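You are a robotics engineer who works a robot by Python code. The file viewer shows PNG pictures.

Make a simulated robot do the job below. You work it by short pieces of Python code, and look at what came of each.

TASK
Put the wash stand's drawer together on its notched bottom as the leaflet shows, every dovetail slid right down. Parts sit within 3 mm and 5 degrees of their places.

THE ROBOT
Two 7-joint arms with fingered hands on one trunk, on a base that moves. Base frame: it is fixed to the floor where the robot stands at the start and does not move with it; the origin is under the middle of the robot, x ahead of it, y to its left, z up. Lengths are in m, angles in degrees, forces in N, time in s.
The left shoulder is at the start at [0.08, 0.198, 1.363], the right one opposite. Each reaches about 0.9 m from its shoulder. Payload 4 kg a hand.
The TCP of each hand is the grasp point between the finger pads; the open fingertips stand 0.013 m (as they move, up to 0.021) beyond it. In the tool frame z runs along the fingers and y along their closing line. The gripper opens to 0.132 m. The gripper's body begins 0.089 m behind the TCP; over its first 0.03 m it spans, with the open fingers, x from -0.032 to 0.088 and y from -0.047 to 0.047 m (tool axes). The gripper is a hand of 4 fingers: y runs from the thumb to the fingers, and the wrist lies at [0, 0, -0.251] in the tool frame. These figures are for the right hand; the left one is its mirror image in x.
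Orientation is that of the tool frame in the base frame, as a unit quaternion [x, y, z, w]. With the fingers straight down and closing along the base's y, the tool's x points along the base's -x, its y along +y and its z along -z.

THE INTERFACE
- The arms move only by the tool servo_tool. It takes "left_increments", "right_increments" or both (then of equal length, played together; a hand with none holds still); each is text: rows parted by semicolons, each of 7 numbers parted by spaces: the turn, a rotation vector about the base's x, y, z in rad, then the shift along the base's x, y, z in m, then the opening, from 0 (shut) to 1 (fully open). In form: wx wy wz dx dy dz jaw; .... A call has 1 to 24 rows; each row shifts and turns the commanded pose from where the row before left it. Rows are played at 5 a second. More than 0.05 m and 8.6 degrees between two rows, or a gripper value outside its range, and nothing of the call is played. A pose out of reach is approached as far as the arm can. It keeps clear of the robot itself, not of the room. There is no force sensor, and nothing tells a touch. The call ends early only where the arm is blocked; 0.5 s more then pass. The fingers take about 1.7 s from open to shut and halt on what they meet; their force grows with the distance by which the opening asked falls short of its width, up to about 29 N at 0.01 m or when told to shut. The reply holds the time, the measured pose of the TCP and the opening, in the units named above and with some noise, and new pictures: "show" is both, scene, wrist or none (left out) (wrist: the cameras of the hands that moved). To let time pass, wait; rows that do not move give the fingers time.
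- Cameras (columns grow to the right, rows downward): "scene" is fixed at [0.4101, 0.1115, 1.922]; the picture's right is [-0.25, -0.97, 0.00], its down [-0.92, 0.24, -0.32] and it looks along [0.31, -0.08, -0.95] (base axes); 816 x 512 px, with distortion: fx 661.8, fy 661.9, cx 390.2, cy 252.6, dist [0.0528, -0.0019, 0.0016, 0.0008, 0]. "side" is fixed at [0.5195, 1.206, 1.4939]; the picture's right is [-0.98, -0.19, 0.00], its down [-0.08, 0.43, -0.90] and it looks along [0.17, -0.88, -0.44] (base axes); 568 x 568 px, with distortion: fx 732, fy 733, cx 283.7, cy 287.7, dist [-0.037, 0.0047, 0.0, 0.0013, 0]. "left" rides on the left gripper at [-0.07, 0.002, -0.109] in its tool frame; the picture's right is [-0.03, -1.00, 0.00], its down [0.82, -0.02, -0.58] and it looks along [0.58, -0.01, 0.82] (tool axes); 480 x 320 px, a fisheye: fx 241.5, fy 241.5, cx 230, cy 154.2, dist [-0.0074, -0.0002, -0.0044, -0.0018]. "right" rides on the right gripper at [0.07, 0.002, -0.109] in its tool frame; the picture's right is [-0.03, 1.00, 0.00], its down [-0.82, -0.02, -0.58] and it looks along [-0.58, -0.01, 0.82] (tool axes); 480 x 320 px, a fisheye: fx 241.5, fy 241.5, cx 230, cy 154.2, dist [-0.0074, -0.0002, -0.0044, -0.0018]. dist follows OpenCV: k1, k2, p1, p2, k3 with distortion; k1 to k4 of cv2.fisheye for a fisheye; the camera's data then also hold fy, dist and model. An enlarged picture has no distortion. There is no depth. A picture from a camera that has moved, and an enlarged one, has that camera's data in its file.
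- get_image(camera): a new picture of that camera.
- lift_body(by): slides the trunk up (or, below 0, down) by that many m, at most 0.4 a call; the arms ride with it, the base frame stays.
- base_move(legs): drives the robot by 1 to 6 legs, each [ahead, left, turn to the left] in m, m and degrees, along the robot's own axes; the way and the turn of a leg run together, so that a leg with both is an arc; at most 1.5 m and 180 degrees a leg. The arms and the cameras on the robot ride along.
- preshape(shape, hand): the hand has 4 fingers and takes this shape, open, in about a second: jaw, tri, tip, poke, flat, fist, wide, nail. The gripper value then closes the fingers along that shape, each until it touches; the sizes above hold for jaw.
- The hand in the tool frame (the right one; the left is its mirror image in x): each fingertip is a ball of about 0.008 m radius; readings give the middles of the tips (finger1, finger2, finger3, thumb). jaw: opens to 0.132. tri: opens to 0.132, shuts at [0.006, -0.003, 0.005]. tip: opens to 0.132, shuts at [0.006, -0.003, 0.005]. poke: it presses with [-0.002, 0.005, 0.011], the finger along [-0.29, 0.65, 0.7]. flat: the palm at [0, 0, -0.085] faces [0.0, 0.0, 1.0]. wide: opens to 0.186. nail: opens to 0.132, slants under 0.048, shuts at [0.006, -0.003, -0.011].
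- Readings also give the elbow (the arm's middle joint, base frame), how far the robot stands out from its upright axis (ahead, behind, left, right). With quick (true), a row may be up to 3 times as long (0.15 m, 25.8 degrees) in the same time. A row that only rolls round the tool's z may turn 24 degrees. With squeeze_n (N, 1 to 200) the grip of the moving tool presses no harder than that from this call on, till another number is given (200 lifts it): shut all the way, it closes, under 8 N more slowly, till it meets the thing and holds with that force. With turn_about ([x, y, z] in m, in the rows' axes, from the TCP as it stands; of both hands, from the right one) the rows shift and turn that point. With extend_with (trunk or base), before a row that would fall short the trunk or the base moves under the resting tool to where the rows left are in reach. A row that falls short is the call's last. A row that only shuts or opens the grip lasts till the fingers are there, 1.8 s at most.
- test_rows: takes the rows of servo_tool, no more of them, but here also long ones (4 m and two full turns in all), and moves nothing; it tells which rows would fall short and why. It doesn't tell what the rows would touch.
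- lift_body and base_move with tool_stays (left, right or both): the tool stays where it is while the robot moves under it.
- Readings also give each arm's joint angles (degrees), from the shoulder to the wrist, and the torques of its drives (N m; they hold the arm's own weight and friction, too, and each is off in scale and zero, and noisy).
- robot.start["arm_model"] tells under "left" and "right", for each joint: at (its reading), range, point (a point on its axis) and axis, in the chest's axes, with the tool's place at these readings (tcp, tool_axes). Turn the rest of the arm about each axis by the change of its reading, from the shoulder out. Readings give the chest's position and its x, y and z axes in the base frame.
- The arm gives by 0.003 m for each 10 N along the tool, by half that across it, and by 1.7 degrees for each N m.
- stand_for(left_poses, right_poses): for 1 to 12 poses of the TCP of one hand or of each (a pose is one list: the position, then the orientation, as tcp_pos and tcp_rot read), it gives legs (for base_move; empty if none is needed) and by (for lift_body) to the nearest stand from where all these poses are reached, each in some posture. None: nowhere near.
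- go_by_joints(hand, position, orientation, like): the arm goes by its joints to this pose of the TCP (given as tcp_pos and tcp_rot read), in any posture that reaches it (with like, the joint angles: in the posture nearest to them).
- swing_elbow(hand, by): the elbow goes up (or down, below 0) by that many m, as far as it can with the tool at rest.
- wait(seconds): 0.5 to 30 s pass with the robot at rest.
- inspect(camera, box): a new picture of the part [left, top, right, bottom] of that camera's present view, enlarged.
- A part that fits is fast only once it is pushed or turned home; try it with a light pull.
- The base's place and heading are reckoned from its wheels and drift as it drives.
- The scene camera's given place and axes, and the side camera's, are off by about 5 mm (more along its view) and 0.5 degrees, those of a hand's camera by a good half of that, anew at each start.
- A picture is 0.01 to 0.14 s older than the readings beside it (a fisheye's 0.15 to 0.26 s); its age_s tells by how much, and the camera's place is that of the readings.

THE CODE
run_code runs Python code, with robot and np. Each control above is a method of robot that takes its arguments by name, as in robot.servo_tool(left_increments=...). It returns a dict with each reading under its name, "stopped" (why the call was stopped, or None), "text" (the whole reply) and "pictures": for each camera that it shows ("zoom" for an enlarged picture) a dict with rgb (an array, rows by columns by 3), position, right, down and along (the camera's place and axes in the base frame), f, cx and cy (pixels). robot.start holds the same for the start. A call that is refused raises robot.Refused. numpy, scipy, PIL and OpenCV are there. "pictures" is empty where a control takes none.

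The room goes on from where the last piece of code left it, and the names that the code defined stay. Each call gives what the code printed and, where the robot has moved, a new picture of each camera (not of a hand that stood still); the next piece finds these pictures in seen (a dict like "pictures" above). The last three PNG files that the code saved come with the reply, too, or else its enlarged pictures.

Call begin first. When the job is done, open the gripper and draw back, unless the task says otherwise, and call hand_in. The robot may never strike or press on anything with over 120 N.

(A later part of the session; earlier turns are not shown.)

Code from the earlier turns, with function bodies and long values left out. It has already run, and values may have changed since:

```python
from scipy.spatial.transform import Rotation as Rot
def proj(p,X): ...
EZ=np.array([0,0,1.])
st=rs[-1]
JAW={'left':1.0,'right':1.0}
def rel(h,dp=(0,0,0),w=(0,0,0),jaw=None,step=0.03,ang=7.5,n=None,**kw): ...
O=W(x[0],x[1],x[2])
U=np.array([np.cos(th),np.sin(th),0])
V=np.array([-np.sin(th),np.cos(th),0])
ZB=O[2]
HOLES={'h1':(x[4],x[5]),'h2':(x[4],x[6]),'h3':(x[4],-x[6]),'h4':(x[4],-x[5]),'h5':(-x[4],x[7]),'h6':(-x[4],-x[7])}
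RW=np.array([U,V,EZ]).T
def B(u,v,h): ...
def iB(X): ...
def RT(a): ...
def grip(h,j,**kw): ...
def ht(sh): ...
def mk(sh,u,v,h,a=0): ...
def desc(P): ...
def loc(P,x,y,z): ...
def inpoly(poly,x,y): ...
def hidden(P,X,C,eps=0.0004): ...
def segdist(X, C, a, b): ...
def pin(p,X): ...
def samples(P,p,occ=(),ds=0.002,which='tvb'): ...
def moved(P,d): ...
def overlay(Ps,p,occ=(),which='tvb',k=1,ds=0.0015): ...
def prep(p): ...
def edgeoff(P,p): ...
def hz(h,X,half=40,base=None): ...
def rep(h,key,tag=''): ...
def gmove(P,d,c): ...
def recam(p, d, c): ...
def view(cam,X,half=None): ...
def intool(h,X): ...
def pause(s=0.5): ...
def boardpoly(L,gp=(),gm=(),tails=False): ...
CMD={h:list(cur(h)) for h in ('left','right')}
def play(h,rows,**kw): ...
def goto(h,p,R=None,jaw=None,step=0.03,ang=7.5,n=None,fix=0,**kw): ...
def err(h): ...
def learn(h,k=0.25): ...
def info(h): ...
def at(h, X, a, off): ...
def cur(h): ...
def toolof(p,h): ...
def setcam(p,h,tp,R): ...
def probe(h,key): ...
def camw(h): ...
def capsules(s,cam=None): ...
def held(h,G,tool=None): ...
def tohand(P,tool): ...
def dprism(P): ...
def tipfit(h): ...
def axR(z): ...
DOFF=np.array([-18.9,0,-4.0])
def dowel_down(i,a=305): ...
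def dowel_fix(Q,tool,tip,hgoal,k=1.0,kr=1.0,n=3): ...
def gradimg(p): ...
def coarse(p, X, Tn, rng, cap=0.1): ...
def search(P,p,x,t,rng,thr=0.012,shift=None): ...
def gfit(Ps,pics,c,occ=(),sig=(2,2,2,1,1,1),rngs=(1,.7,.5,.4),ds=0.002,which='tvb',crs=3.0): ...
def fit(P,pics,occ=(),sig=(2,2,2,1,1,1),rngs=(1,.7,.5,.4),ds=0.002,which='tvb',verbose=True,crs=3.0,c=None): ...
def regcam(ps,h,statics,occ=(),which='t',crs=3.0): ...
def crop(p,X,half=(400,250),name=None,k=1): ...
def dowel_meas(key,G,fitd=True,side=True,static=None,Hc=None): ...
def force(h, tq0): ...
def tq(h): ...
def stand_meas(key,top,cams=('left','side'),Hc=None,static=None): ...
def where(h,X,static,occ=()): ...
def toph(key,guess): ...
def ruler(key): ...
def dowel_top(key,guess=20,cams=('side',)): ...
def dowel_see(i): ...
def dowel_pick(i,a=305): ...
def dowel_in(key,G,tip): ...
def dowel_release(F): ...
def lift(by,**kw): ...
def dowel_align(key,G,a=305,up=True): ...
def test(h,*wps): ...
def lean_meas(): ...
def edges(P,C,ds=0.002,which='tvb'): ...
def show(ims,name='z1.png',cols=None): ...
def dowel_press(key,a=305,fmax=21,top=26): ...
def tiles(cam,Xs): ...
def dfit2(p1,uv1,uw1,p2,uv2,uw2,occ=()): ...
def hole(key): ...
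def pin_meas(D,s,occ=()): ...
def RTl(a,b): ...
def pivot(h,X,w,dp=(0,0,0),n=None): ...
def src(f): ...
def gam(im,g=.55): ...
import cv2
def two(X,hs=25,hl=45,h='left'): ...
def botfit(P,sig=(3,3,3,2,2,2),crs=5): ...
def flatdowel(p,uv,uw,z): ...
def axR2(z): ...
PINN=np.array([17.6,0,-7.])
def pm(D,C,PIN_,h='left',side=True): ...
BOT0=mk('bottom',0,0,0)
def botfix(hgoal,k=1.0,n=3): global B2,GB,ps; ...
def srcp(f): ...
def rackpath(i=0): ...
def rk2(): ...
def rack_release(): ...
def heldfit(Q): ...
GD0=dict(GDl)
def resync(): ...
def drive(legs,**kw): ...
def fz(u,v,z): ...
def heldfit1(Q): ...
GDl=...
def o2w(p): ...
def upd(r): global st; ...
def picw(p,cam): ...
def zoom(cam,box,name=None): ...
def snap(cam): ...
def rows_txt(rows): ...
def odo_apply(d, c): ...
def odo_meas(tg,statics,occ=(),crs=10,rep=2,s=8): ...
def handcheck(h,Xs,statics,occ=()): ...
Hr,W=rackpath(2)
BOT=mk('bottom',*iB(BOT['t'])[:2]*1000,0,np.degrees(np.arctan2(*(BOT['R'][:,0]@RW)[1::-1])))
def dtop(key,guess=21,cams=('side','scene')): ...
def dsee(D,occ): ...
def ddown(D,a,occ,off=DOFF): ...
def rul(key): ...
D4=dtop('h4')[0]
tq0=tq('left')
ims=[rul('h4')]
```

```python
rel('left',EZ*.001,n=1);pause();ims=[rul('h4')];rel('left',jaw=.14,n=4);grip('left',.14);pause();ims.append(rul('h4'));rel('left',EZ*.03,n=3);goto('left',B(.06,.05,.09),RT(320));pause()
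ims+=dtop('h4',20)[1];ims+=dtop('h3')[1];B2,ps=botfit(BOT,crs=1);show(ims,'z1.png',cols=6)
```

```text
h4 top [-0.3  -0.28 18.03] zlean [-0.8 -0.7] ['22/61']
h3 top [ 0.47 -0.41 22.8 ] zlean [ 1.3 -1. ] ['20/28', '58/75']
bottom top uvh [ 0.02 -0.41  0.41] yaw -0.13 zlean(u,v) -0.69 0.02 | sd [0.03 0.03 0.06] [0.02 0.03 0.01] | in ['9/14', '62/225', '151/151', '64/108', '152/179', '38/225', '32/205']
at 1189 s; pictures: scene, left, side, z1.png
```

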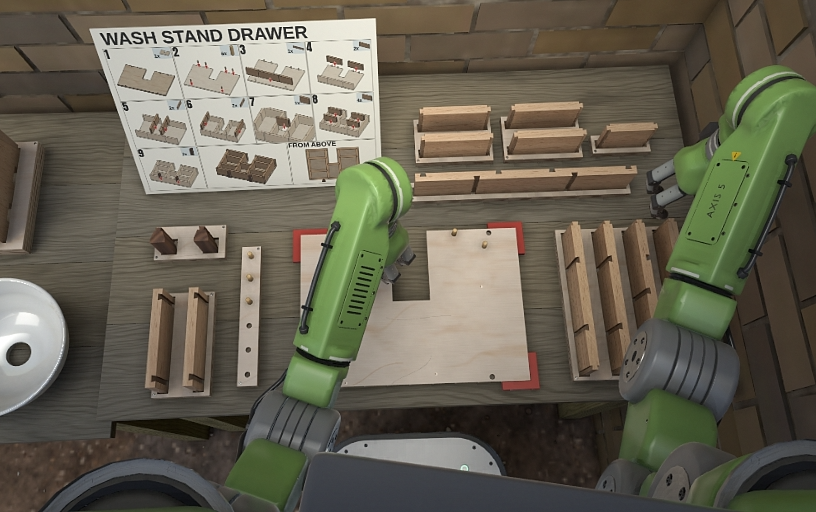

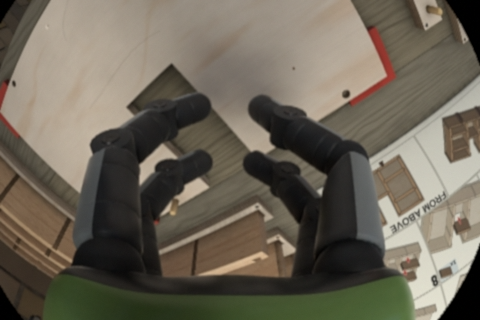

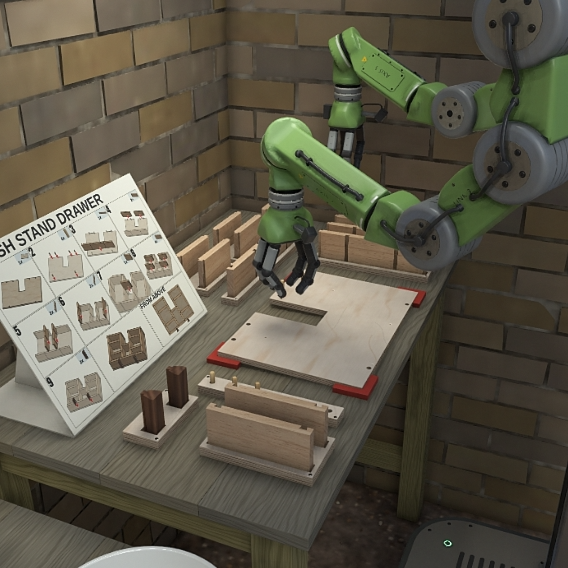

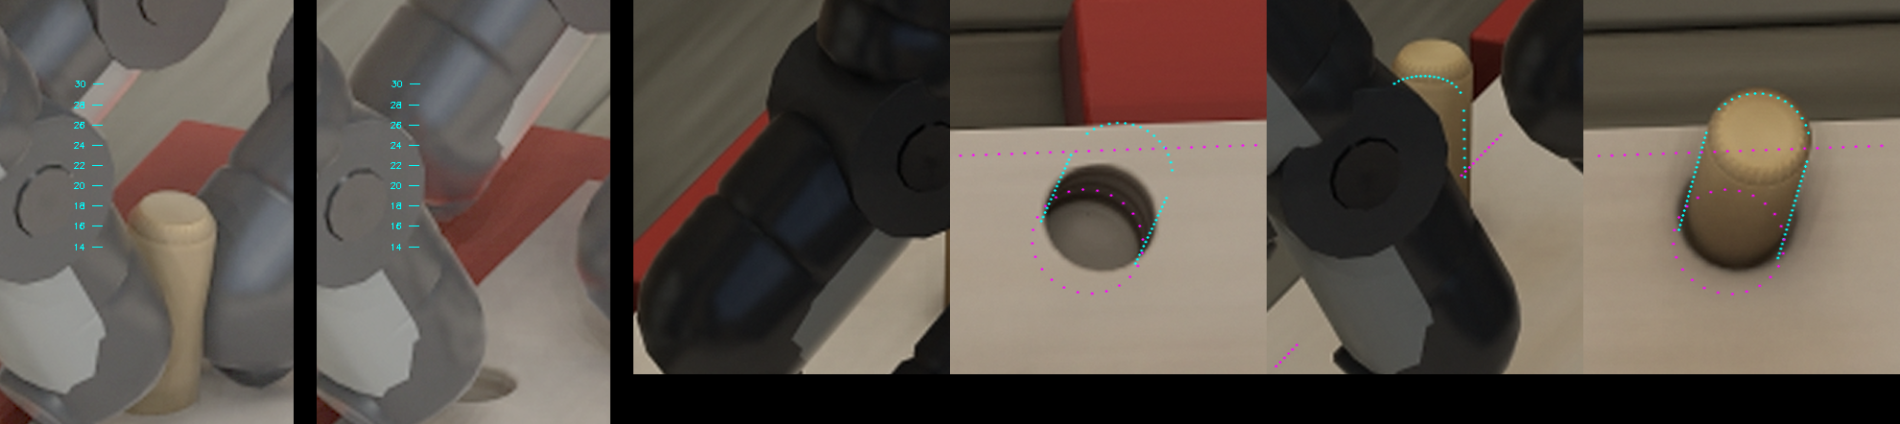

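```python
goto('left',B(.04,.15,.15),RT(340));goto('left',B(.02,.36,.16),RT(20));goto('left',B(-.05,.5,.17),RT(45));goto('left',B(-.33,.60,.17),RT(85));pause()
a=zoom('scene',[270,190,570,400]);b=zoom('side',[190,240,350,400]);c=zoom('side',[250,255,330,335]);d_=zoom('side',[195,305,275,385])
show([gam(a['rgb'],.8)],'z1.png');show([gam(x['rgb'],.7) for x in (b,c,d_)],'z2.png',cols=3)
```

```text
at 1198 s; pictures: scene, left, side, z1.png, z2.png
```

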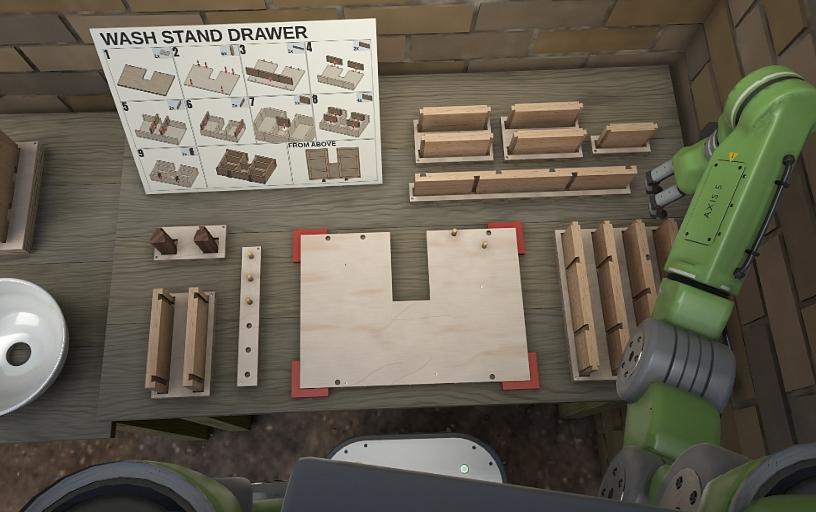

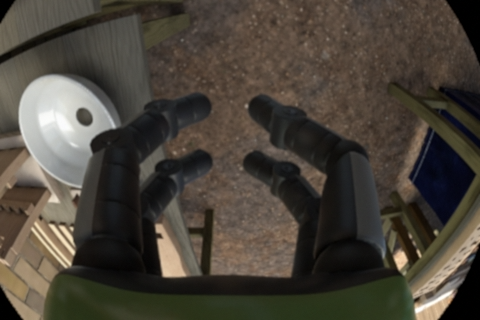

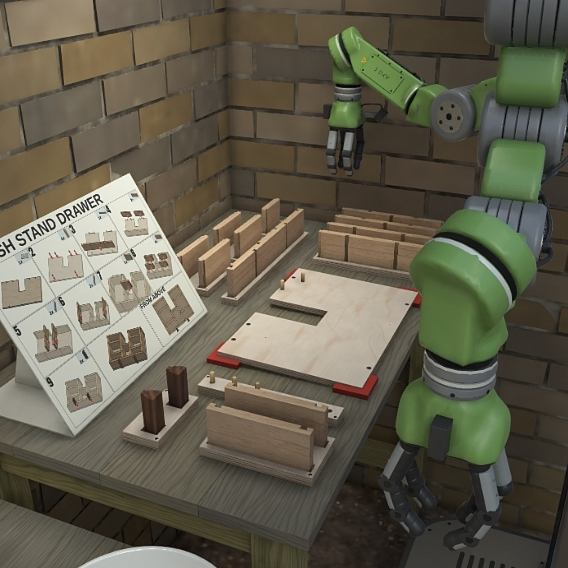

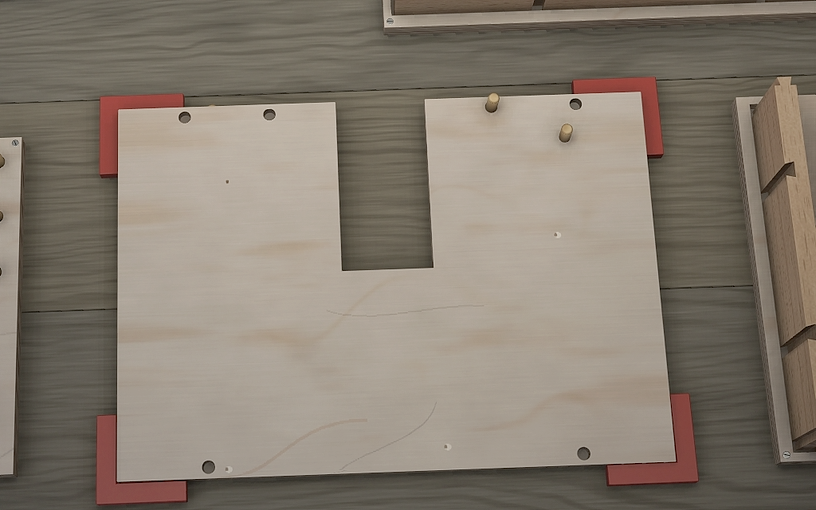

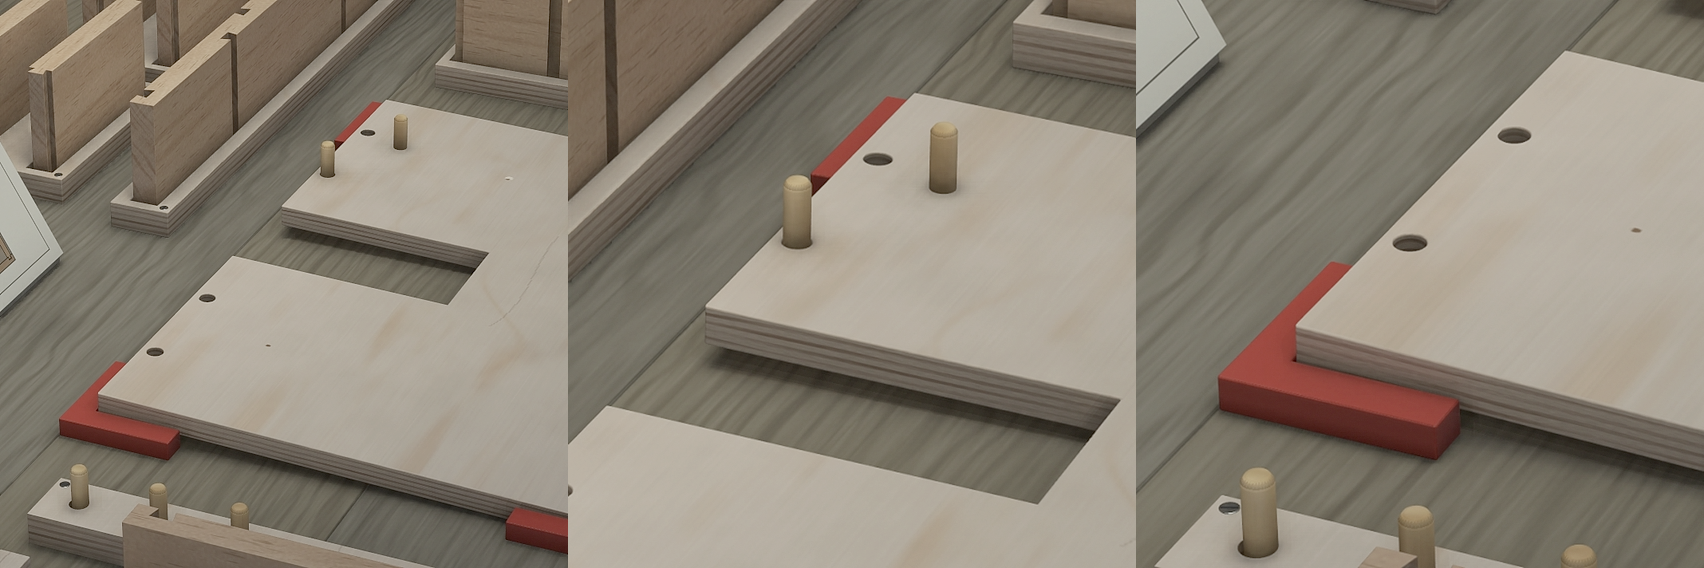

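```python
B2=gmove(BOT0,np.r_[0,0,.0035,0,np.radians(-1.55),0],O);B2,ps=botfit(B2,crs=3);B2,ps=botfit(B2,crs=1);BOT=B2
ims=dtop('h3',20.5)[1]
X=B(.1,-.13,.015);p1=view('side',X,20);p3=view('scene',X,24)
DE=dict(sh='dowel',t=B(.1,-.13,.026),R=RW);DE=fit(DE,[p1,p3],occ=[BOT],sig=(3,3,3,3,3,.01),crs=4,c=B(.1,-.13,.015));DE=fit(DE,[p1,p3],occ=[BOT],sig=(1,1,1,3,3,.01),crs=1,c=B(.1,-.13,.015))
print('in board',(DE['t']-BOT['t'])@BOT['R']*1000,DE['R'][:,2]@BOT['R'])
ims+=[overlay([DE,BOT],x,which='t',ds=.001) for x in (p1,p3)]+[gam(view('scene',B(.125,.12,0),24)['rgb']),gam(view('side',B(.125,.12,-.005),24)['rgb'])]
show(ims,'z1.png',cols=3)
```

```text
bottom top uvh [-0.29 -0.12  3.62] yaw -0.08 zlean(u,v) -1.68 -0.00 | sd [0.02 0.02 0.03] [0.01 0.01 0.01] | in ['225/226', '210/223', '148/151', '224/237', '169/176', '221/224', '284/331']
bottom top uvh [-0.29 -0.12  3.62] yaw -0.08 zlean(u,v) -1.68 -0.01 | sd [0.02 0.02 0.03] [0.01 0.01 0.01] | in ['225/226', '213/223', '148/151', '223/237', '169/176', '224/226', '286/330']
h3 top [-0.29 -0.29 19.84] zlean [-0.8 -0.5] ['63/70', '55/67']
dowel top uvh [  96.94 -128.49   27.01] yaw 0.04 zlean(u,v) -1.73 2.41 | sd [0.05 0.05 0.12] [0.47 0.46 0.01] | in ['71/71', '68/68']
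dowel top uvh [  96.92 -128.48   27.02] yaw 0.04 zlean(u,v) -1.81 2.50 | sd [0.06 0.05 0.13] [0.46 0.46 0.01] | in ['71/71', '68/68']
in board [  98.0416 -128.2133   20.5581] [-0.0024  0.0438  0.999 ]
at 1198 s; pictures: z1.png
```

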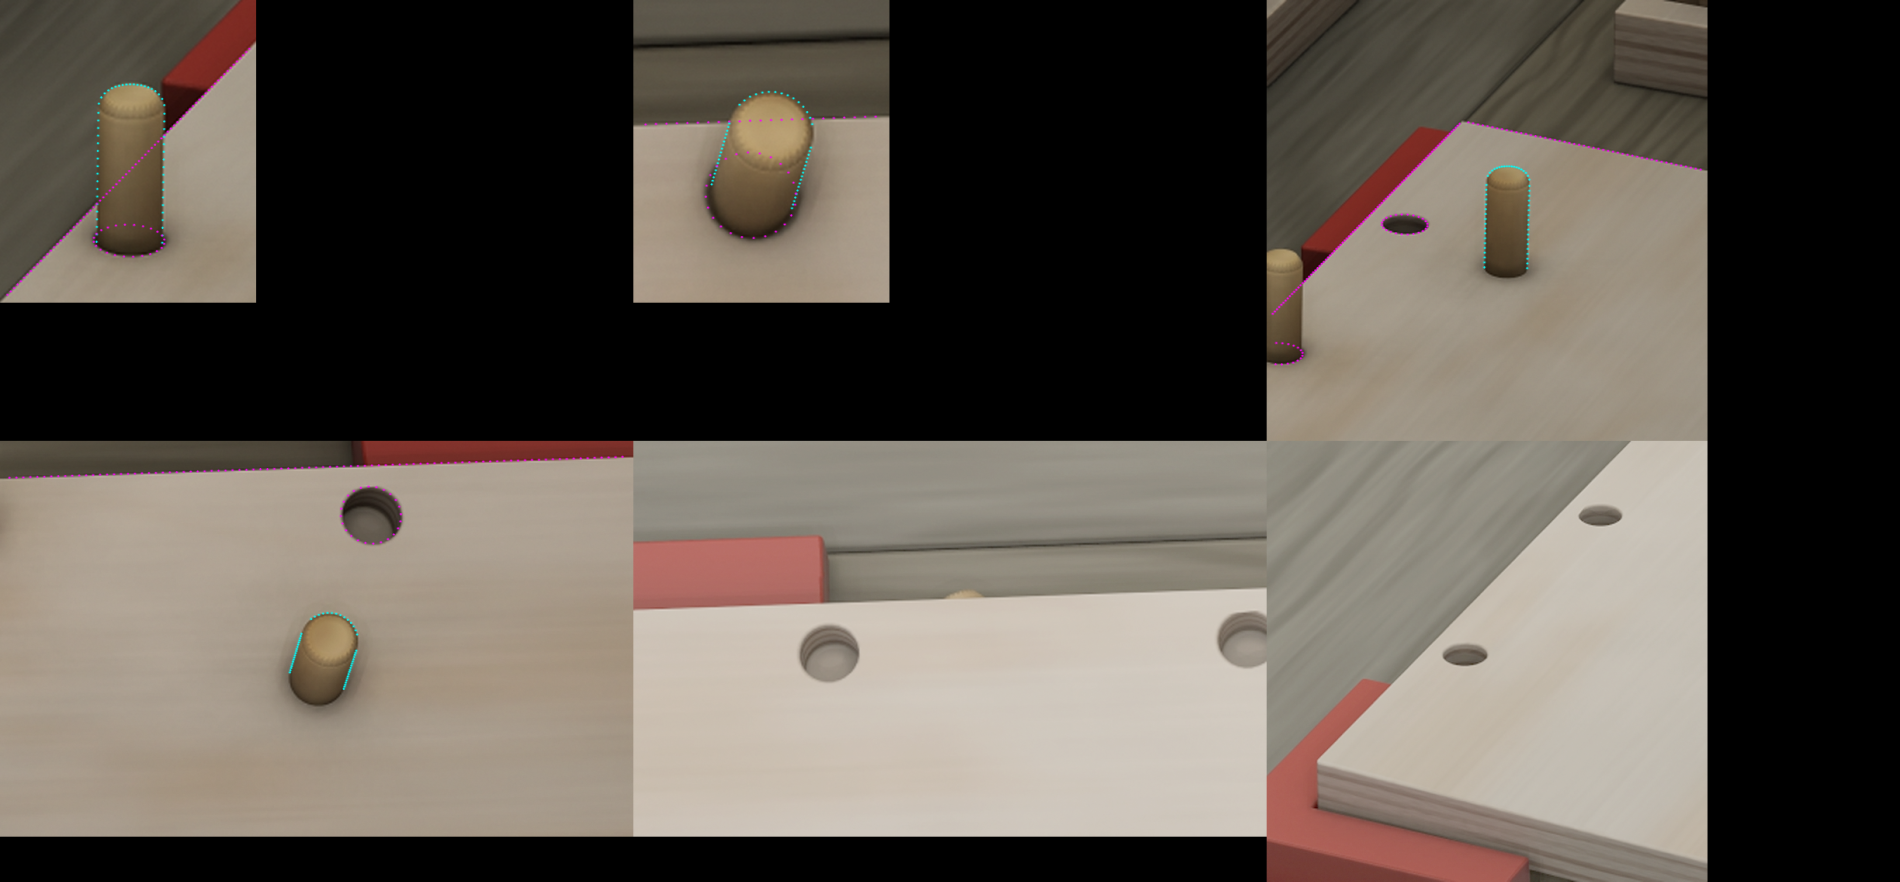

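```python
upd(robot.preshape(shape='wide',hand='right'));JAW['right']=1.0;grip('right',.82)
Rb=Rot.from_rotvec(-V*np.radians(.8)).as_matrix()@RT(270);Cb=loc(BOT,-61.25,0,-4.8)
W=[(B(.02,-.25,.18),RT(220)),(B(-.04,-.08,.13),RT(270)),at('right',Cb+[0,0,.06],Rb,[0,0,4.2]),at('right',Cb+[0,0,.025],Rb,[0,0,4.2])]
if test('right',*W):
    for w in W[:-1]: goto('right',*w)
    goto('right',*W[-1],step=.008);pause();learn('right');goto('right',*at('right',Cb+[0,0,.018],Rb,[0,0,4.2]),step=.004);pause();print(st['right_fingertips'])
    tool,p,inl=where('right',loc(BOT,7.5,10,0),[BOT]);e=(Cb-tool[0])@tool[1]*1000-[0,0,4.2];print(inl,e,np.degrees(Rot.from_matrix(Rb.T@tool[1]).as_rotvec()))
    tq0=tq('right');rel('right',CMD['right'][1]@np.array([e[0]*.7,e[1]*.7,e[2]])/1000,step=.005);pause();print(np.round(force('right',tq0),1));info('right')
    show([overlay([BOT],p,which='t'),gam(view('side',loc(BOT,7.5,0,0),30)['rgb']),gam(view('side',loc(BOT,-130,0,0),30)['rgb'])],'z1.png',cols=3)
```

```text
test right [-61.  -0.  26.] every row is in reach
[[0.0181, 0.0841, -0.0012], [-0.0179, 0.0842, -0.001], [-0.0183, -0.0841, -0.0009], [0.0185, -0.0848, -0.0011]]
['73/73'] [-0.6909 -0.2837 18.6822] [ 0.0379 -0.0167 -0.1203]
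[-0.4 -0.4  0.5]
right uvh [-62.5   0.2   0.8] yaw 270.03 lean 0.81 0.08 err [-1.5 -0.3  0.3] [ 0.08 -0.01  0.03] w 0.1512 q [-37.9, -19.6, 32.9, 80.9, 141.9, 114.4, -0.5] chest 1.4106
at 1211 s; pictures: scene, right, side, z1.png
```

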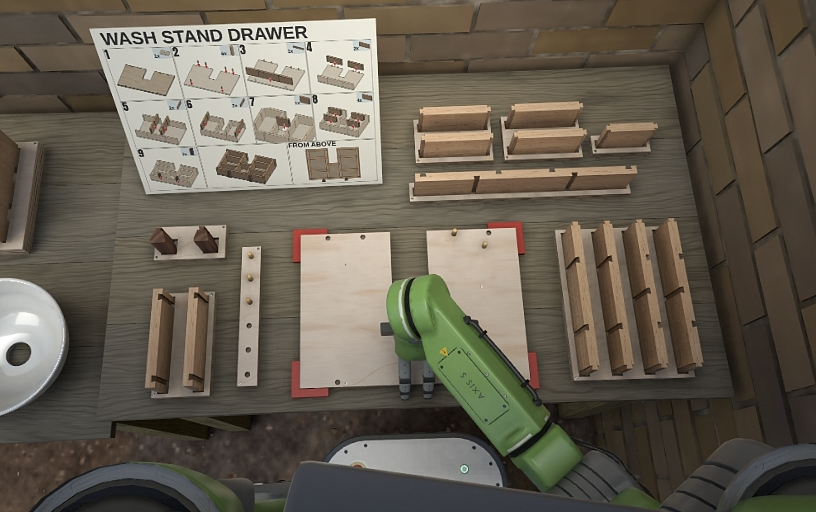

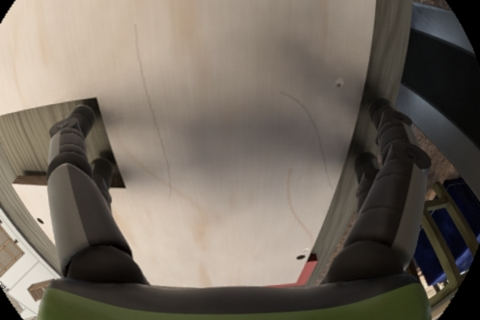

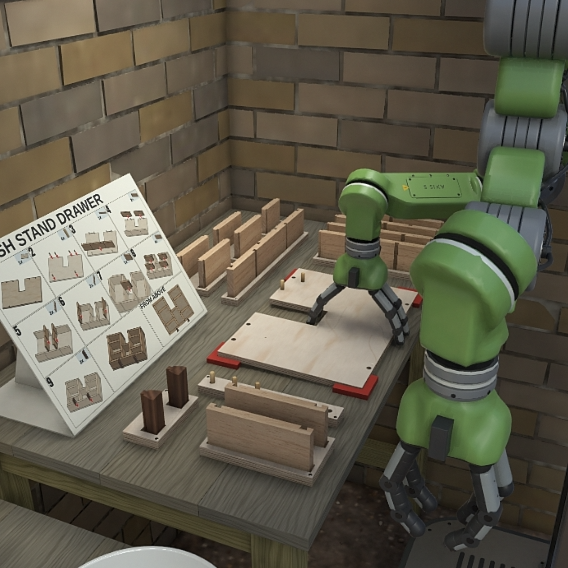

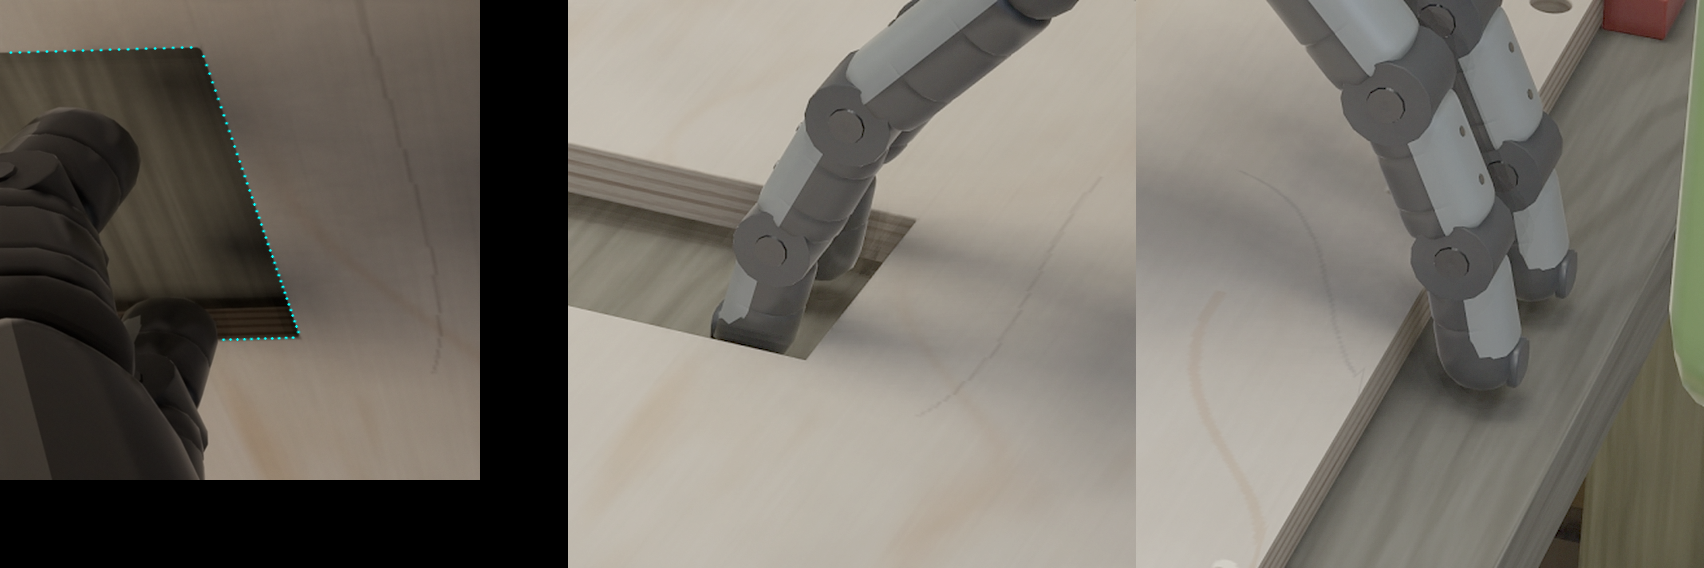

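```python
grip('right',.6,squeeze_n=10);pause();grip('right',0,squeeze_n=200);pause();print(st['right_fingertips'],st['right_width'],np.round(force('right',tq0),1))
B1,ps=botfit(BOT,crs=2);GB=tohand(B1,cur('right'));ok=True
for k in range(4):
    rel('right',EZ*.006,n=4);pause();B2,ps=botfit(held('right',GB),crs=4);G2=tohand(B2,cur('right'));print('   in hand',np.round(G2['t']*1000,1),np.round(force('right',tq0),1))
    if np.linalg.norm(G2['t']-GB['t'])>.003: ok=False;break
    GB=G2
if ok:
    RB0=[CMD['right'][0].copy(),CMD['right'][1].copy()]
    rel('right',U*.02+EZ*.005,step=.006);rel('right',U*.03+EZ*.07,step=.012);rel('right',-V*.17+U*.01,step=.02);pause();info('right')
    X=B(.12,.118,-.008);p1=view('side',X,25);p3=view('scene',X,30);show([gam(p1['rgb']),gam(p3['rgb'])],'z1.png',cols=2)
```

```text
[[0.0182, 0.073, 0.0043], [-0.0178, 0.0733, 0.0054], [-0.0179, -0.0737, 0.0039], [0.0186, -0.0738, 0.0039]] 0.1272 [-1.2 -1.3  4.1]
bottom top uvh [-0.4  -0.08  4.07] yaw -0.06 zlean(u,v) -1.87 -0.01 | sd [0.02 0.03 0.03] [0.01 0.02 0.01] | in ['202/206', '186/200', '25/28', '180/192', '147/147', '222/225', '250/270']
bottom top uvh [ 0.04 -0.66  4.66] yaw -0.01 zlean(u,v) -0.94 -0.67 | sd [0.02 0.03 0.03] [0.01 0.01 0.01] | in ['199/203', '185/198', '27/27', '172/187', '145/146', '228/230', '250/270']
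   in hand [  0.5 -61.9  -0.2] [-2.1 -0.8 -5.4]
bottom top uvh [ 0.5  -0.17  9.64] yaw -0.02 zlean(u,v) -0.74 -0.11 | sd [0.02 0.03 0.03] [0.01 0.01 0.01] | in ['198/199', '181/196', '26/29', '173/186', '155/155', '224/227', '252/273']
   in hand [  1.2 -60.4  -0.5] [-1.2 -0.4 -6.4]
bottom top uvh [ 0.01 -0.14 18.3 ] yaw -0.03 zlean(u,v) -1.25 0.08 | sd [0.02 0.03 0.03] [0.01 0.01 0.01] | in ['204/205', '186/200', '22/29', '172/184', '146/146', '229/234', '246/266']
   in hand [  0.6 -63.    0.2] [-1.1 -0.2 -6.8]
bottom top uvh [ 0.39 -1.1  23.84] yaw -0.06 zlean(u,v) -1.28 0.10 | sd [0.02 0.03 0.03] [0.01 0.01 0.01] | in ['198/204', '187/197', '24/27', '170/183', '153/154', '228/231', '255/273']
   in hand [ -1.  -61.8   1.3] [-1.2 -0.5 -6.6]
right uvh [   0.3 -169.5  100.8] yaw 270.03 lean 0.57 -0.02 err [1.3 0.1 1.3] [-0.02  0.23  0.03] w 0.127 q [-5.6, -29.5, 53.8, 83.0, 129.1, 135.8, -45.8] chest 1.4106999999999998
at 1228 s; pictures: scene, right, side, z1.png
```

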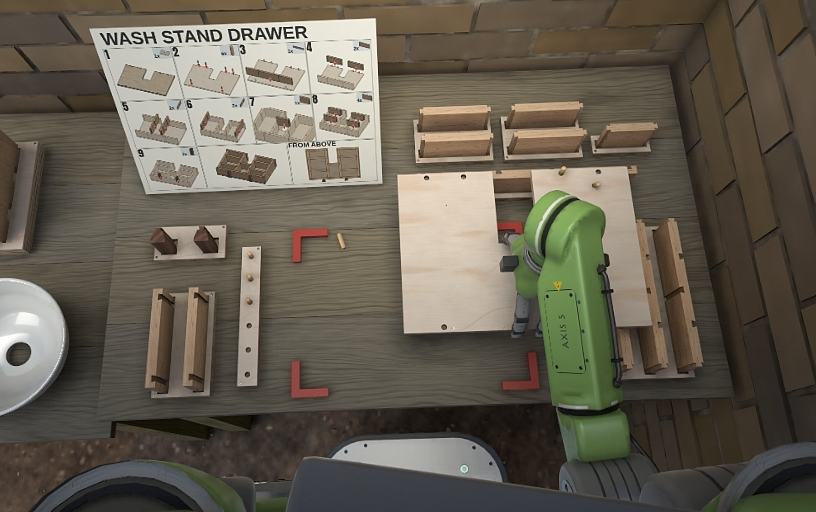

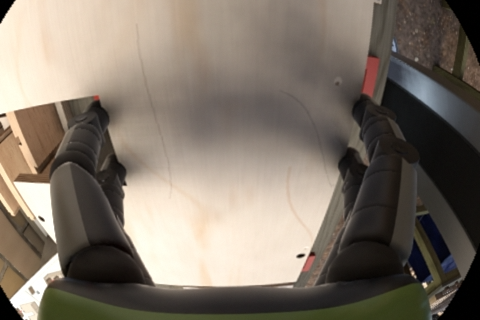

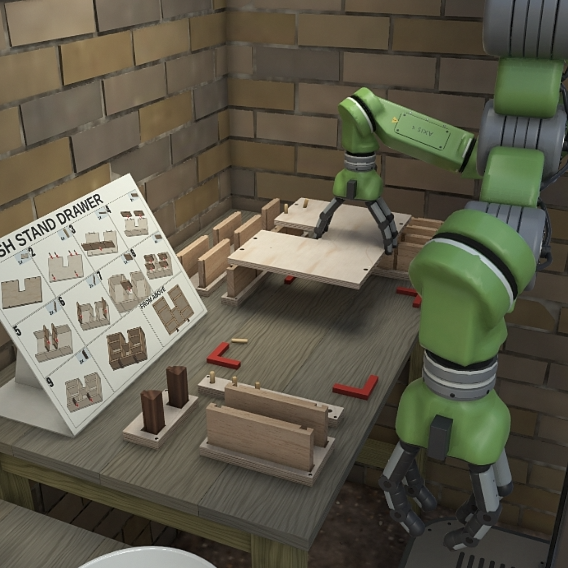

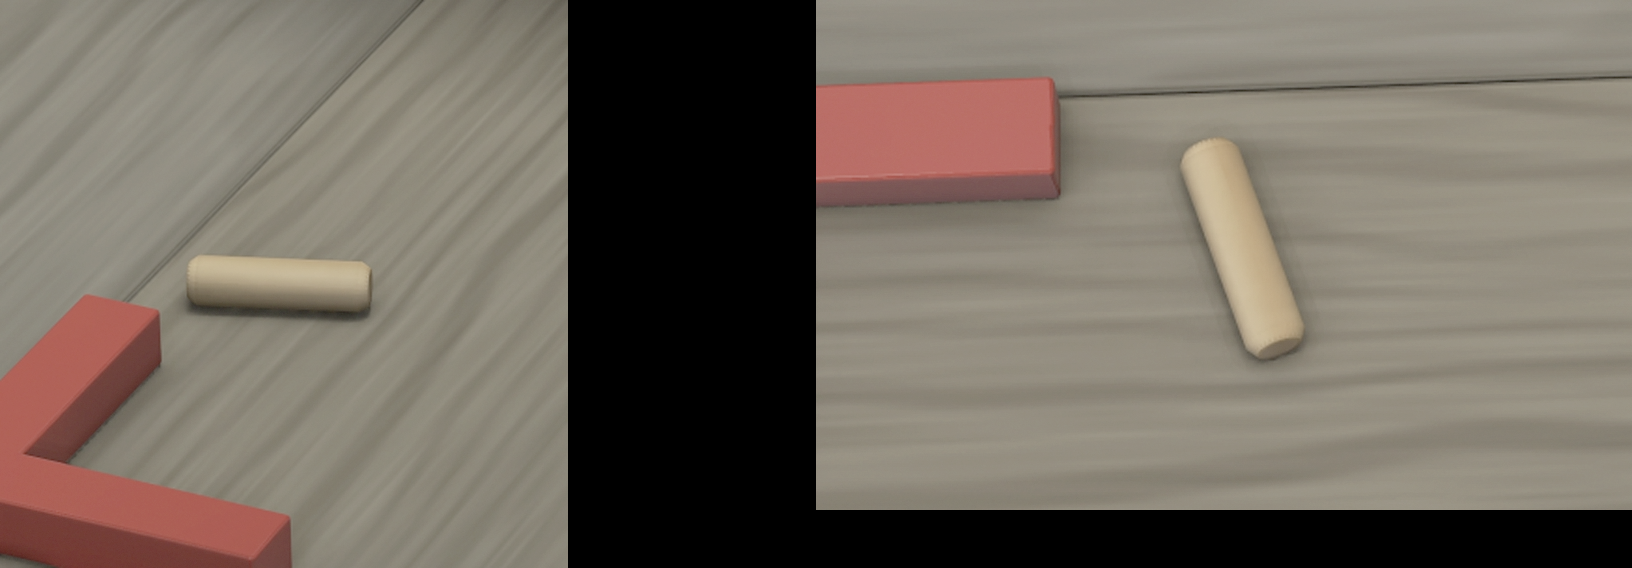

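```python
D=flatdowel(p1,(368,287),(190,281),ZB-.0077);D=fit(D,[p1,p3],sig=(1,1,.1,.1,.1,3),crs=1,verbose=False);print(iB(D['t'])*1000,iB(loc(D,0,0,-30))*1000,D['inl'])
ax=-D['R'][:,2]@RW;aD=np.degrees(np.arctan2(ax[1],ax[0]));C=loc(D,0,0,-7.5);print(aD)
upd(robot.preshape(shape='nail',hand='left'));JAW['left']=1.0;grip('left',.14)
def nailpick(D,C,aD):
    global GDl
    goto('left',*at('left',C+[0,0,.03],aD,PINN),step=.01);pause();learn('left');goto('left',*at('left',C+[0,0,.02],aD,PINN),step=.005);pause()
    e,ims=pm(D,C,PINN,side=False)
    rel('left',CMD['left'][1]@np.array([e[0]*.8,e[1]*.8,e[2]-9])/1000,step=.005);pause();tq0=tq('left');e,ims=pm(D,C,PINN,side=False);info('left')
    rel('left',CMD['left'][1]@np.array([e[0]*.7,e[1]*.7,e[2]-3.5])/1000,n=3);pause()
    for k in range(7):
        rel('left',-EZ*.0012,n=1);pause();F=force('left',tq0);print(np.round(F,1),np.round(iB(CMD['left'][0])[2]*1000,1))
        if F[2]>3.3: break
    e,ims=pm(D,C,PINN)
    if F[2]>3.3 and abs(e[1])<3 and abs(e[0])<3 and e[2]<1.6:
        grip('left',0,squeeze_n=5);pause();rel('left',EZ*.024,step=.008);pause();print(st['left_fingertips'])
        GDl,i2=heldfit(held('left',GD0));ims+=i2
    return ims
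W=[(B(-.05,.5,.17),RT(45)),(B(.05,.3,.15),RT(aD)),at('left',C+[0,0.02,.08],aD,PINN)]
if test('left',*W,at('left',C,aD,PINN)):
    for w in W: goto('left',*w)
    show(nailpick(D,C,aD),'z1.png',cols=4)
```

```text
len 28.44061945621029
[107.1389 111.6011  -7.8822] [135.6354 120.9791  -7.9099] ['77/112', '99/110']
18.215920719053297
test left [ 98. 108. -15.] every row is in reach
['90/98'] target-pinch [ 0.52  4.41 19.52] reg [ 0.5 -0.   0.3]
['94/109'] target-pinch [ 1.32 -0.33  8.09] reg [ 0.  -0.7 -0.2]
left uvh [ 97.1 106.9  -6.6] yaw 18.26 lean 0.06 -0.22 err [-1.9  1.6 -1.2] [-0.22 -0.06  0.05] w 0.0177 q [-11.3, 5.1, 19.4, 67.4, 143.6, 112.1, 83.4] chest 1.4076
[-0.2 -0.1  0.1] -11.2
[-0.2  0.1  0.2] -12.4
[-0.4  0.3  0.7] -13.6
[-0.9  0.7  3. ] -14.8
[-2.4  0.2  6.6] -16.0
['92/108'] target-pinch [0.42 0.71 0.93] reg [ 0.6 -0.6 -0.1]
[[-0.0175, 0.0057, -0.0124], [0.0174, 0.009, -0.0111], [0.0179, -0.009, -0.0107], [-0.0174, -0.0069, -0.0123]]
[ 9.7697 -0.0389 -6.4998] [-0.9994 -0.0008 -0.0348] ['47/47', '7/24']
at 1254 s; pictures: scene, left, side, z1.png
```

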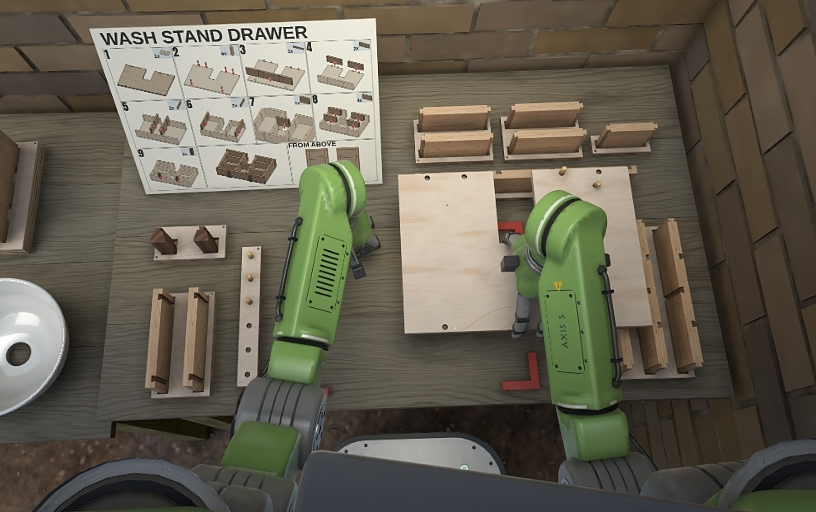

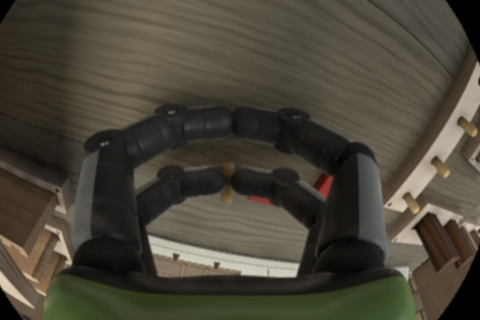

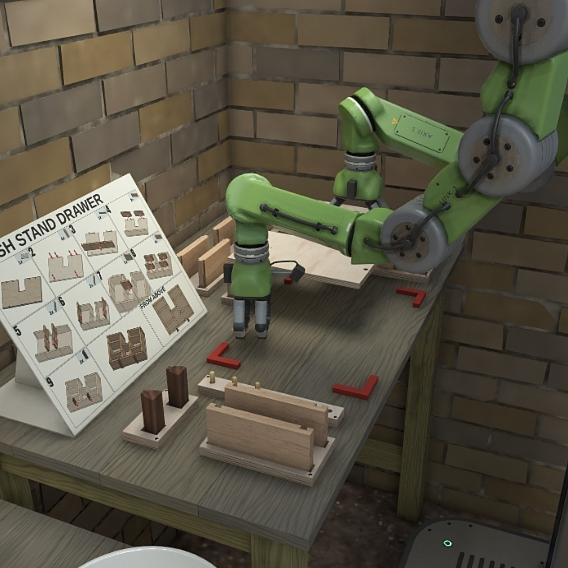

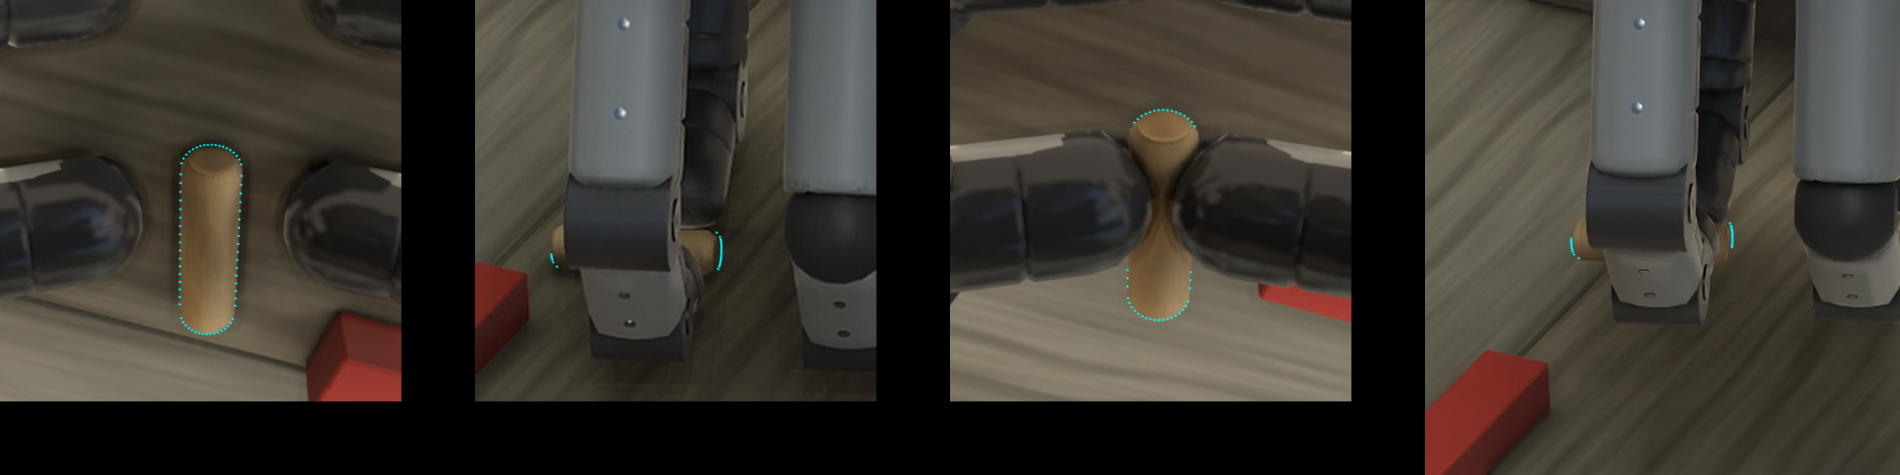

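```python
rel('left',EZ*.08,step=.015);goto('left',B(.06,.22,.14),RT(10),step=.02);goto('left',B(.04,.38,.15),RT(0),step=.02)
W=[(RB0[0]+EZ*.075+U*.055-V*.01,RB0[1]),(RB0[0]+EZ*.03+U*.02,RB0[1]),(RB0[0],RB0[1])]
def botfix(hgoal,k=1.0,n=3,kr=None):
    global B2,GB,ps
    B2,ps=botfit(held('right',GB),crs=3);GB=tohand(B2,cur('right'))
    w=Rot.from_matrix(BOT0['R']@B2['R'].T).as_rotvec()*(k if kr is None else kr);dp=(BOT0['t']-B2['t'])*k;dp[2]=ZB+hgoal/1000-B2['t'][2]
    pivot('right',B2['t'],w,dp,n=n);pause()
if test('right',*W):
    goto('right',*W[0],step=.015);goto('right',*W[1],step=.012);goto('right',*W[2],step=.006);pause()
    botfix(18);botfix(13,k=.6);botfix(11.5,k=.5,n=2);tq0=tq('right');botfix(10.5,k=.5,n=2);botfix(7.5,k=.5,n=2,kr=0);print(np.round(force('right',tq0),1))
    B2,ps=botfit(held('right',GB),crs=3)
```

```text
test right [-61.   0.  25.] every row is in reach
bottom top uvh [ 1.25  0.03 23.97] yaw -0.02 zlean(u,v) -1.22 0.26 | sd [0.02 0.03 0.03] [0.01 0.02 0.01] | in ['197/204', '184/199', '31/31', '174/189', '136/146', '156/161', '251/270']
bottom top uvh [ 0.98  0.76 18.59] yaw -0.01 zlean(u,v) -0.32 -0.14 | sd [0.02 0.03 0.03] [0.01 0.02 0.01] | in ['200/202', '175/197', '30/30', '170/182', '144/152', '169/173', '246/268']
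bottom top uvh [-0.27 -0.08 12.97] yaw 0.00 zlean(u,v) -0.04 -0.06 | sd [0.02 0.03 0.03] [0.01 0.01 0.01] | in ['197/201', '178/195', '26/28', '165/179', '150/153', '192/199', '251/269']
bottom top uvh [-0.56  0.32 11.3 ] yaw 0.00 zlean(u,v) -0.05 -0.06 | sd [0.02 0.03 0.03] [0.01 0.01 0.01] | in ['201/202', '181/195', '24/26', '163/178', '149/154', '197/215', '254/273']
bottom top uvh [-0.08 -0.46 10.21] yaw -0.00 zlean(u,v) 0.21 -0.01 | sd [0.02 0.03 0.03] [0.01 0.01 0.01] | in ['195/201', '180/195', '26/26', '166/182', '142/147', '214/219', '250/268']
[-0.2 -0.1  0.1]
bottom top uvh [-0.44 -0.19  7.38] yaw 0.01 zlean(u,v) 0.21 0.00 | sd [0.02 0.03 0.03] [0.01 0.01 0.01] | in ['198/201', '181/195', '25/26', '166/182', '148/154', '225/230', '251/269']
at 1273 s; pictures: scene, right, left, side, 2573_zoom.png, 2574_zoom.png, 2575_zoom.png
```

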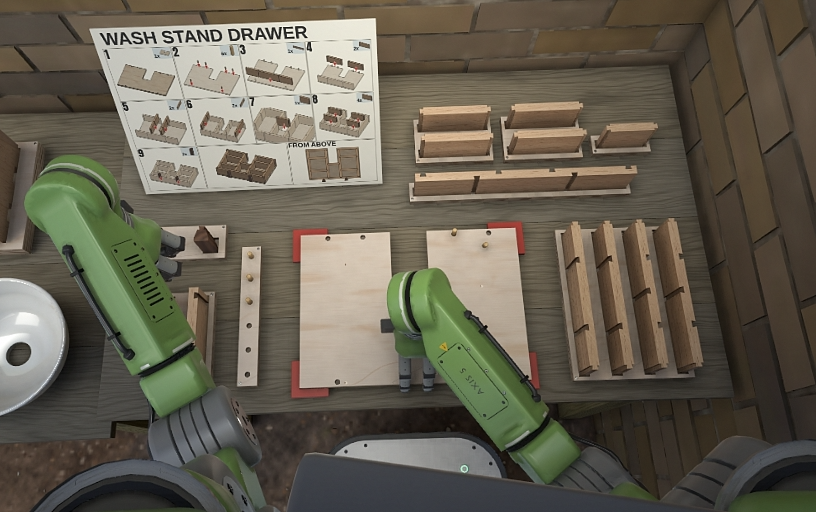

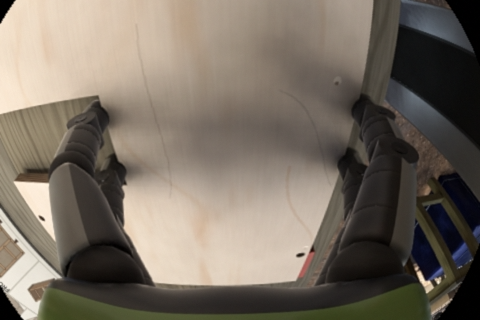

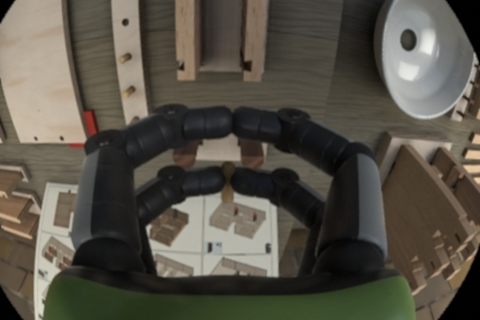

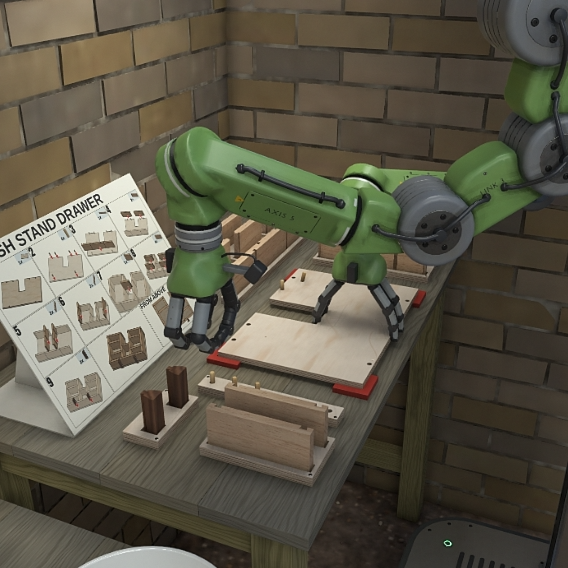

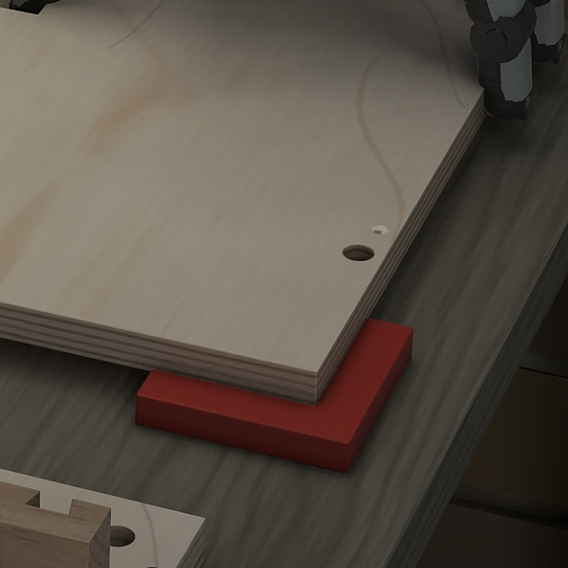

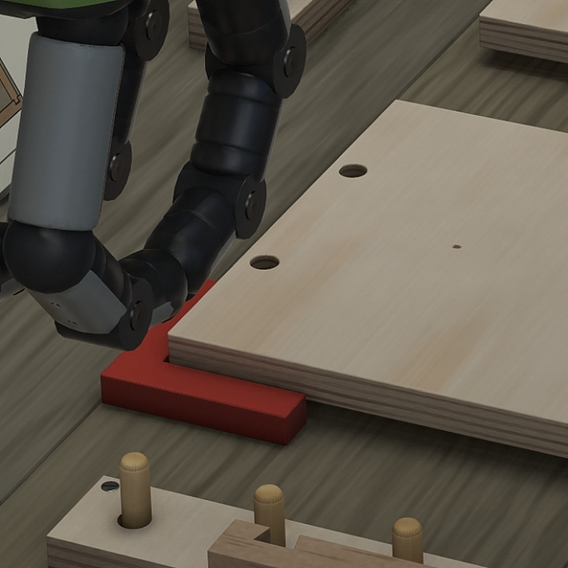

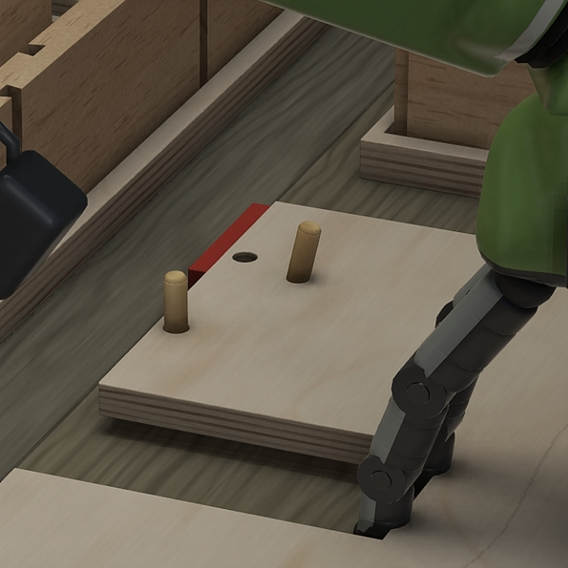

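```python
botfix(3.5,k=.5,n=3,kr=0);botfix(.8,k=.5,n=2,kr=.3);botfix(-.5,k=.4,n=2,kr=0);print(np.round(force('right',tq0),1))
B2,ps=botfit(held('right',GB),crs=3)
def flatbot():
    global BOT
    P,ps=botfit(BOT0,crs=2,sig=(1,1,.1,.02,.02,.5));BOT=mk('bottom',*iB(P['t'])[:2]*1000,0,np.degrees(np.arctan2(*(P['R'][:,0]@RW)[1::-1])));return ps
if iB(B2['t'])[2]<.0015:
    JAW['right']=.66;grip('right',.70);rel('right',jaw=.82,n=4);pause();rel('right',EZ*.05,step=.008)
    for w in [(B(-.03,-.1,.12),RT(270)),(B(.04,-.28,.17),RT(220)),(B(.10,-.39,.18),RT(180))]: goto('right',*w)
    upd(robot.preshape(shape='tip',hand='right'));JAW['right']=1;grip('right',.2)
    flatbot()
    X=B(.1,-.13,.010);p1=view('side',X,20);p3=view('scene',X,24);show([gam(p1['rgb']),gam(p3['rgb'])],'z1.png',cols=2)
```

```text
bottom top uvh [-0.44 -0.19  7.38] yaw 0.01 zlean(u,v) 0.21 0.00 | sd [0.02 0.03 0.03] [0.01 0.01 0.01] | in ['197/201', '180/195', '26/26', '165/182', '148/154', '225/230', '253/269']
bottom top uvh [0.2  0.58 4.15] yaw 0.00 zlean(u,v) 0.24 0.02 | sd [0.02 0.03 0.03] [0.01 0.01 0.01] | in ['189/200', '179/195', '23/28', '169/184', '149/154', '222/227', '251/269']
bottom top uvh [ 0.21 -0.14  0.33] yaw 0.02 zlean(u,v) 0.14 -0.01 | sd [0.02 0.03 0.03] [0.01 0.01 0.01] | in ['194/202', '180/196', '26/26', '170/185', '150/151', '225/229', '251/270']
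[0.3 0.2 1. ]
bottom top uvh [ 0.08 -0.39 -0.05] yaw 0.07 zlean(u,v) -0.03 -0.01 | sd [0.02 0.03 0.03] [0.01 0.01 0.01] | in ['194/202', '177/196', '27/27', '172/186', '150/152', '226/228', '256/271']
bottom top uvh [ 0.27 -0.35 -0.06] yaw 0.07 zlean(u,v) -0.02 0.00 | sd [0.02 0.02 0.03] [0.01 0.01 0.01] | in ['214/227', '209/225', '142/152', '231/243', '177/179', '223/225', '285/330']
at 1295 s; pictures: scene, right, side, z1.png
```

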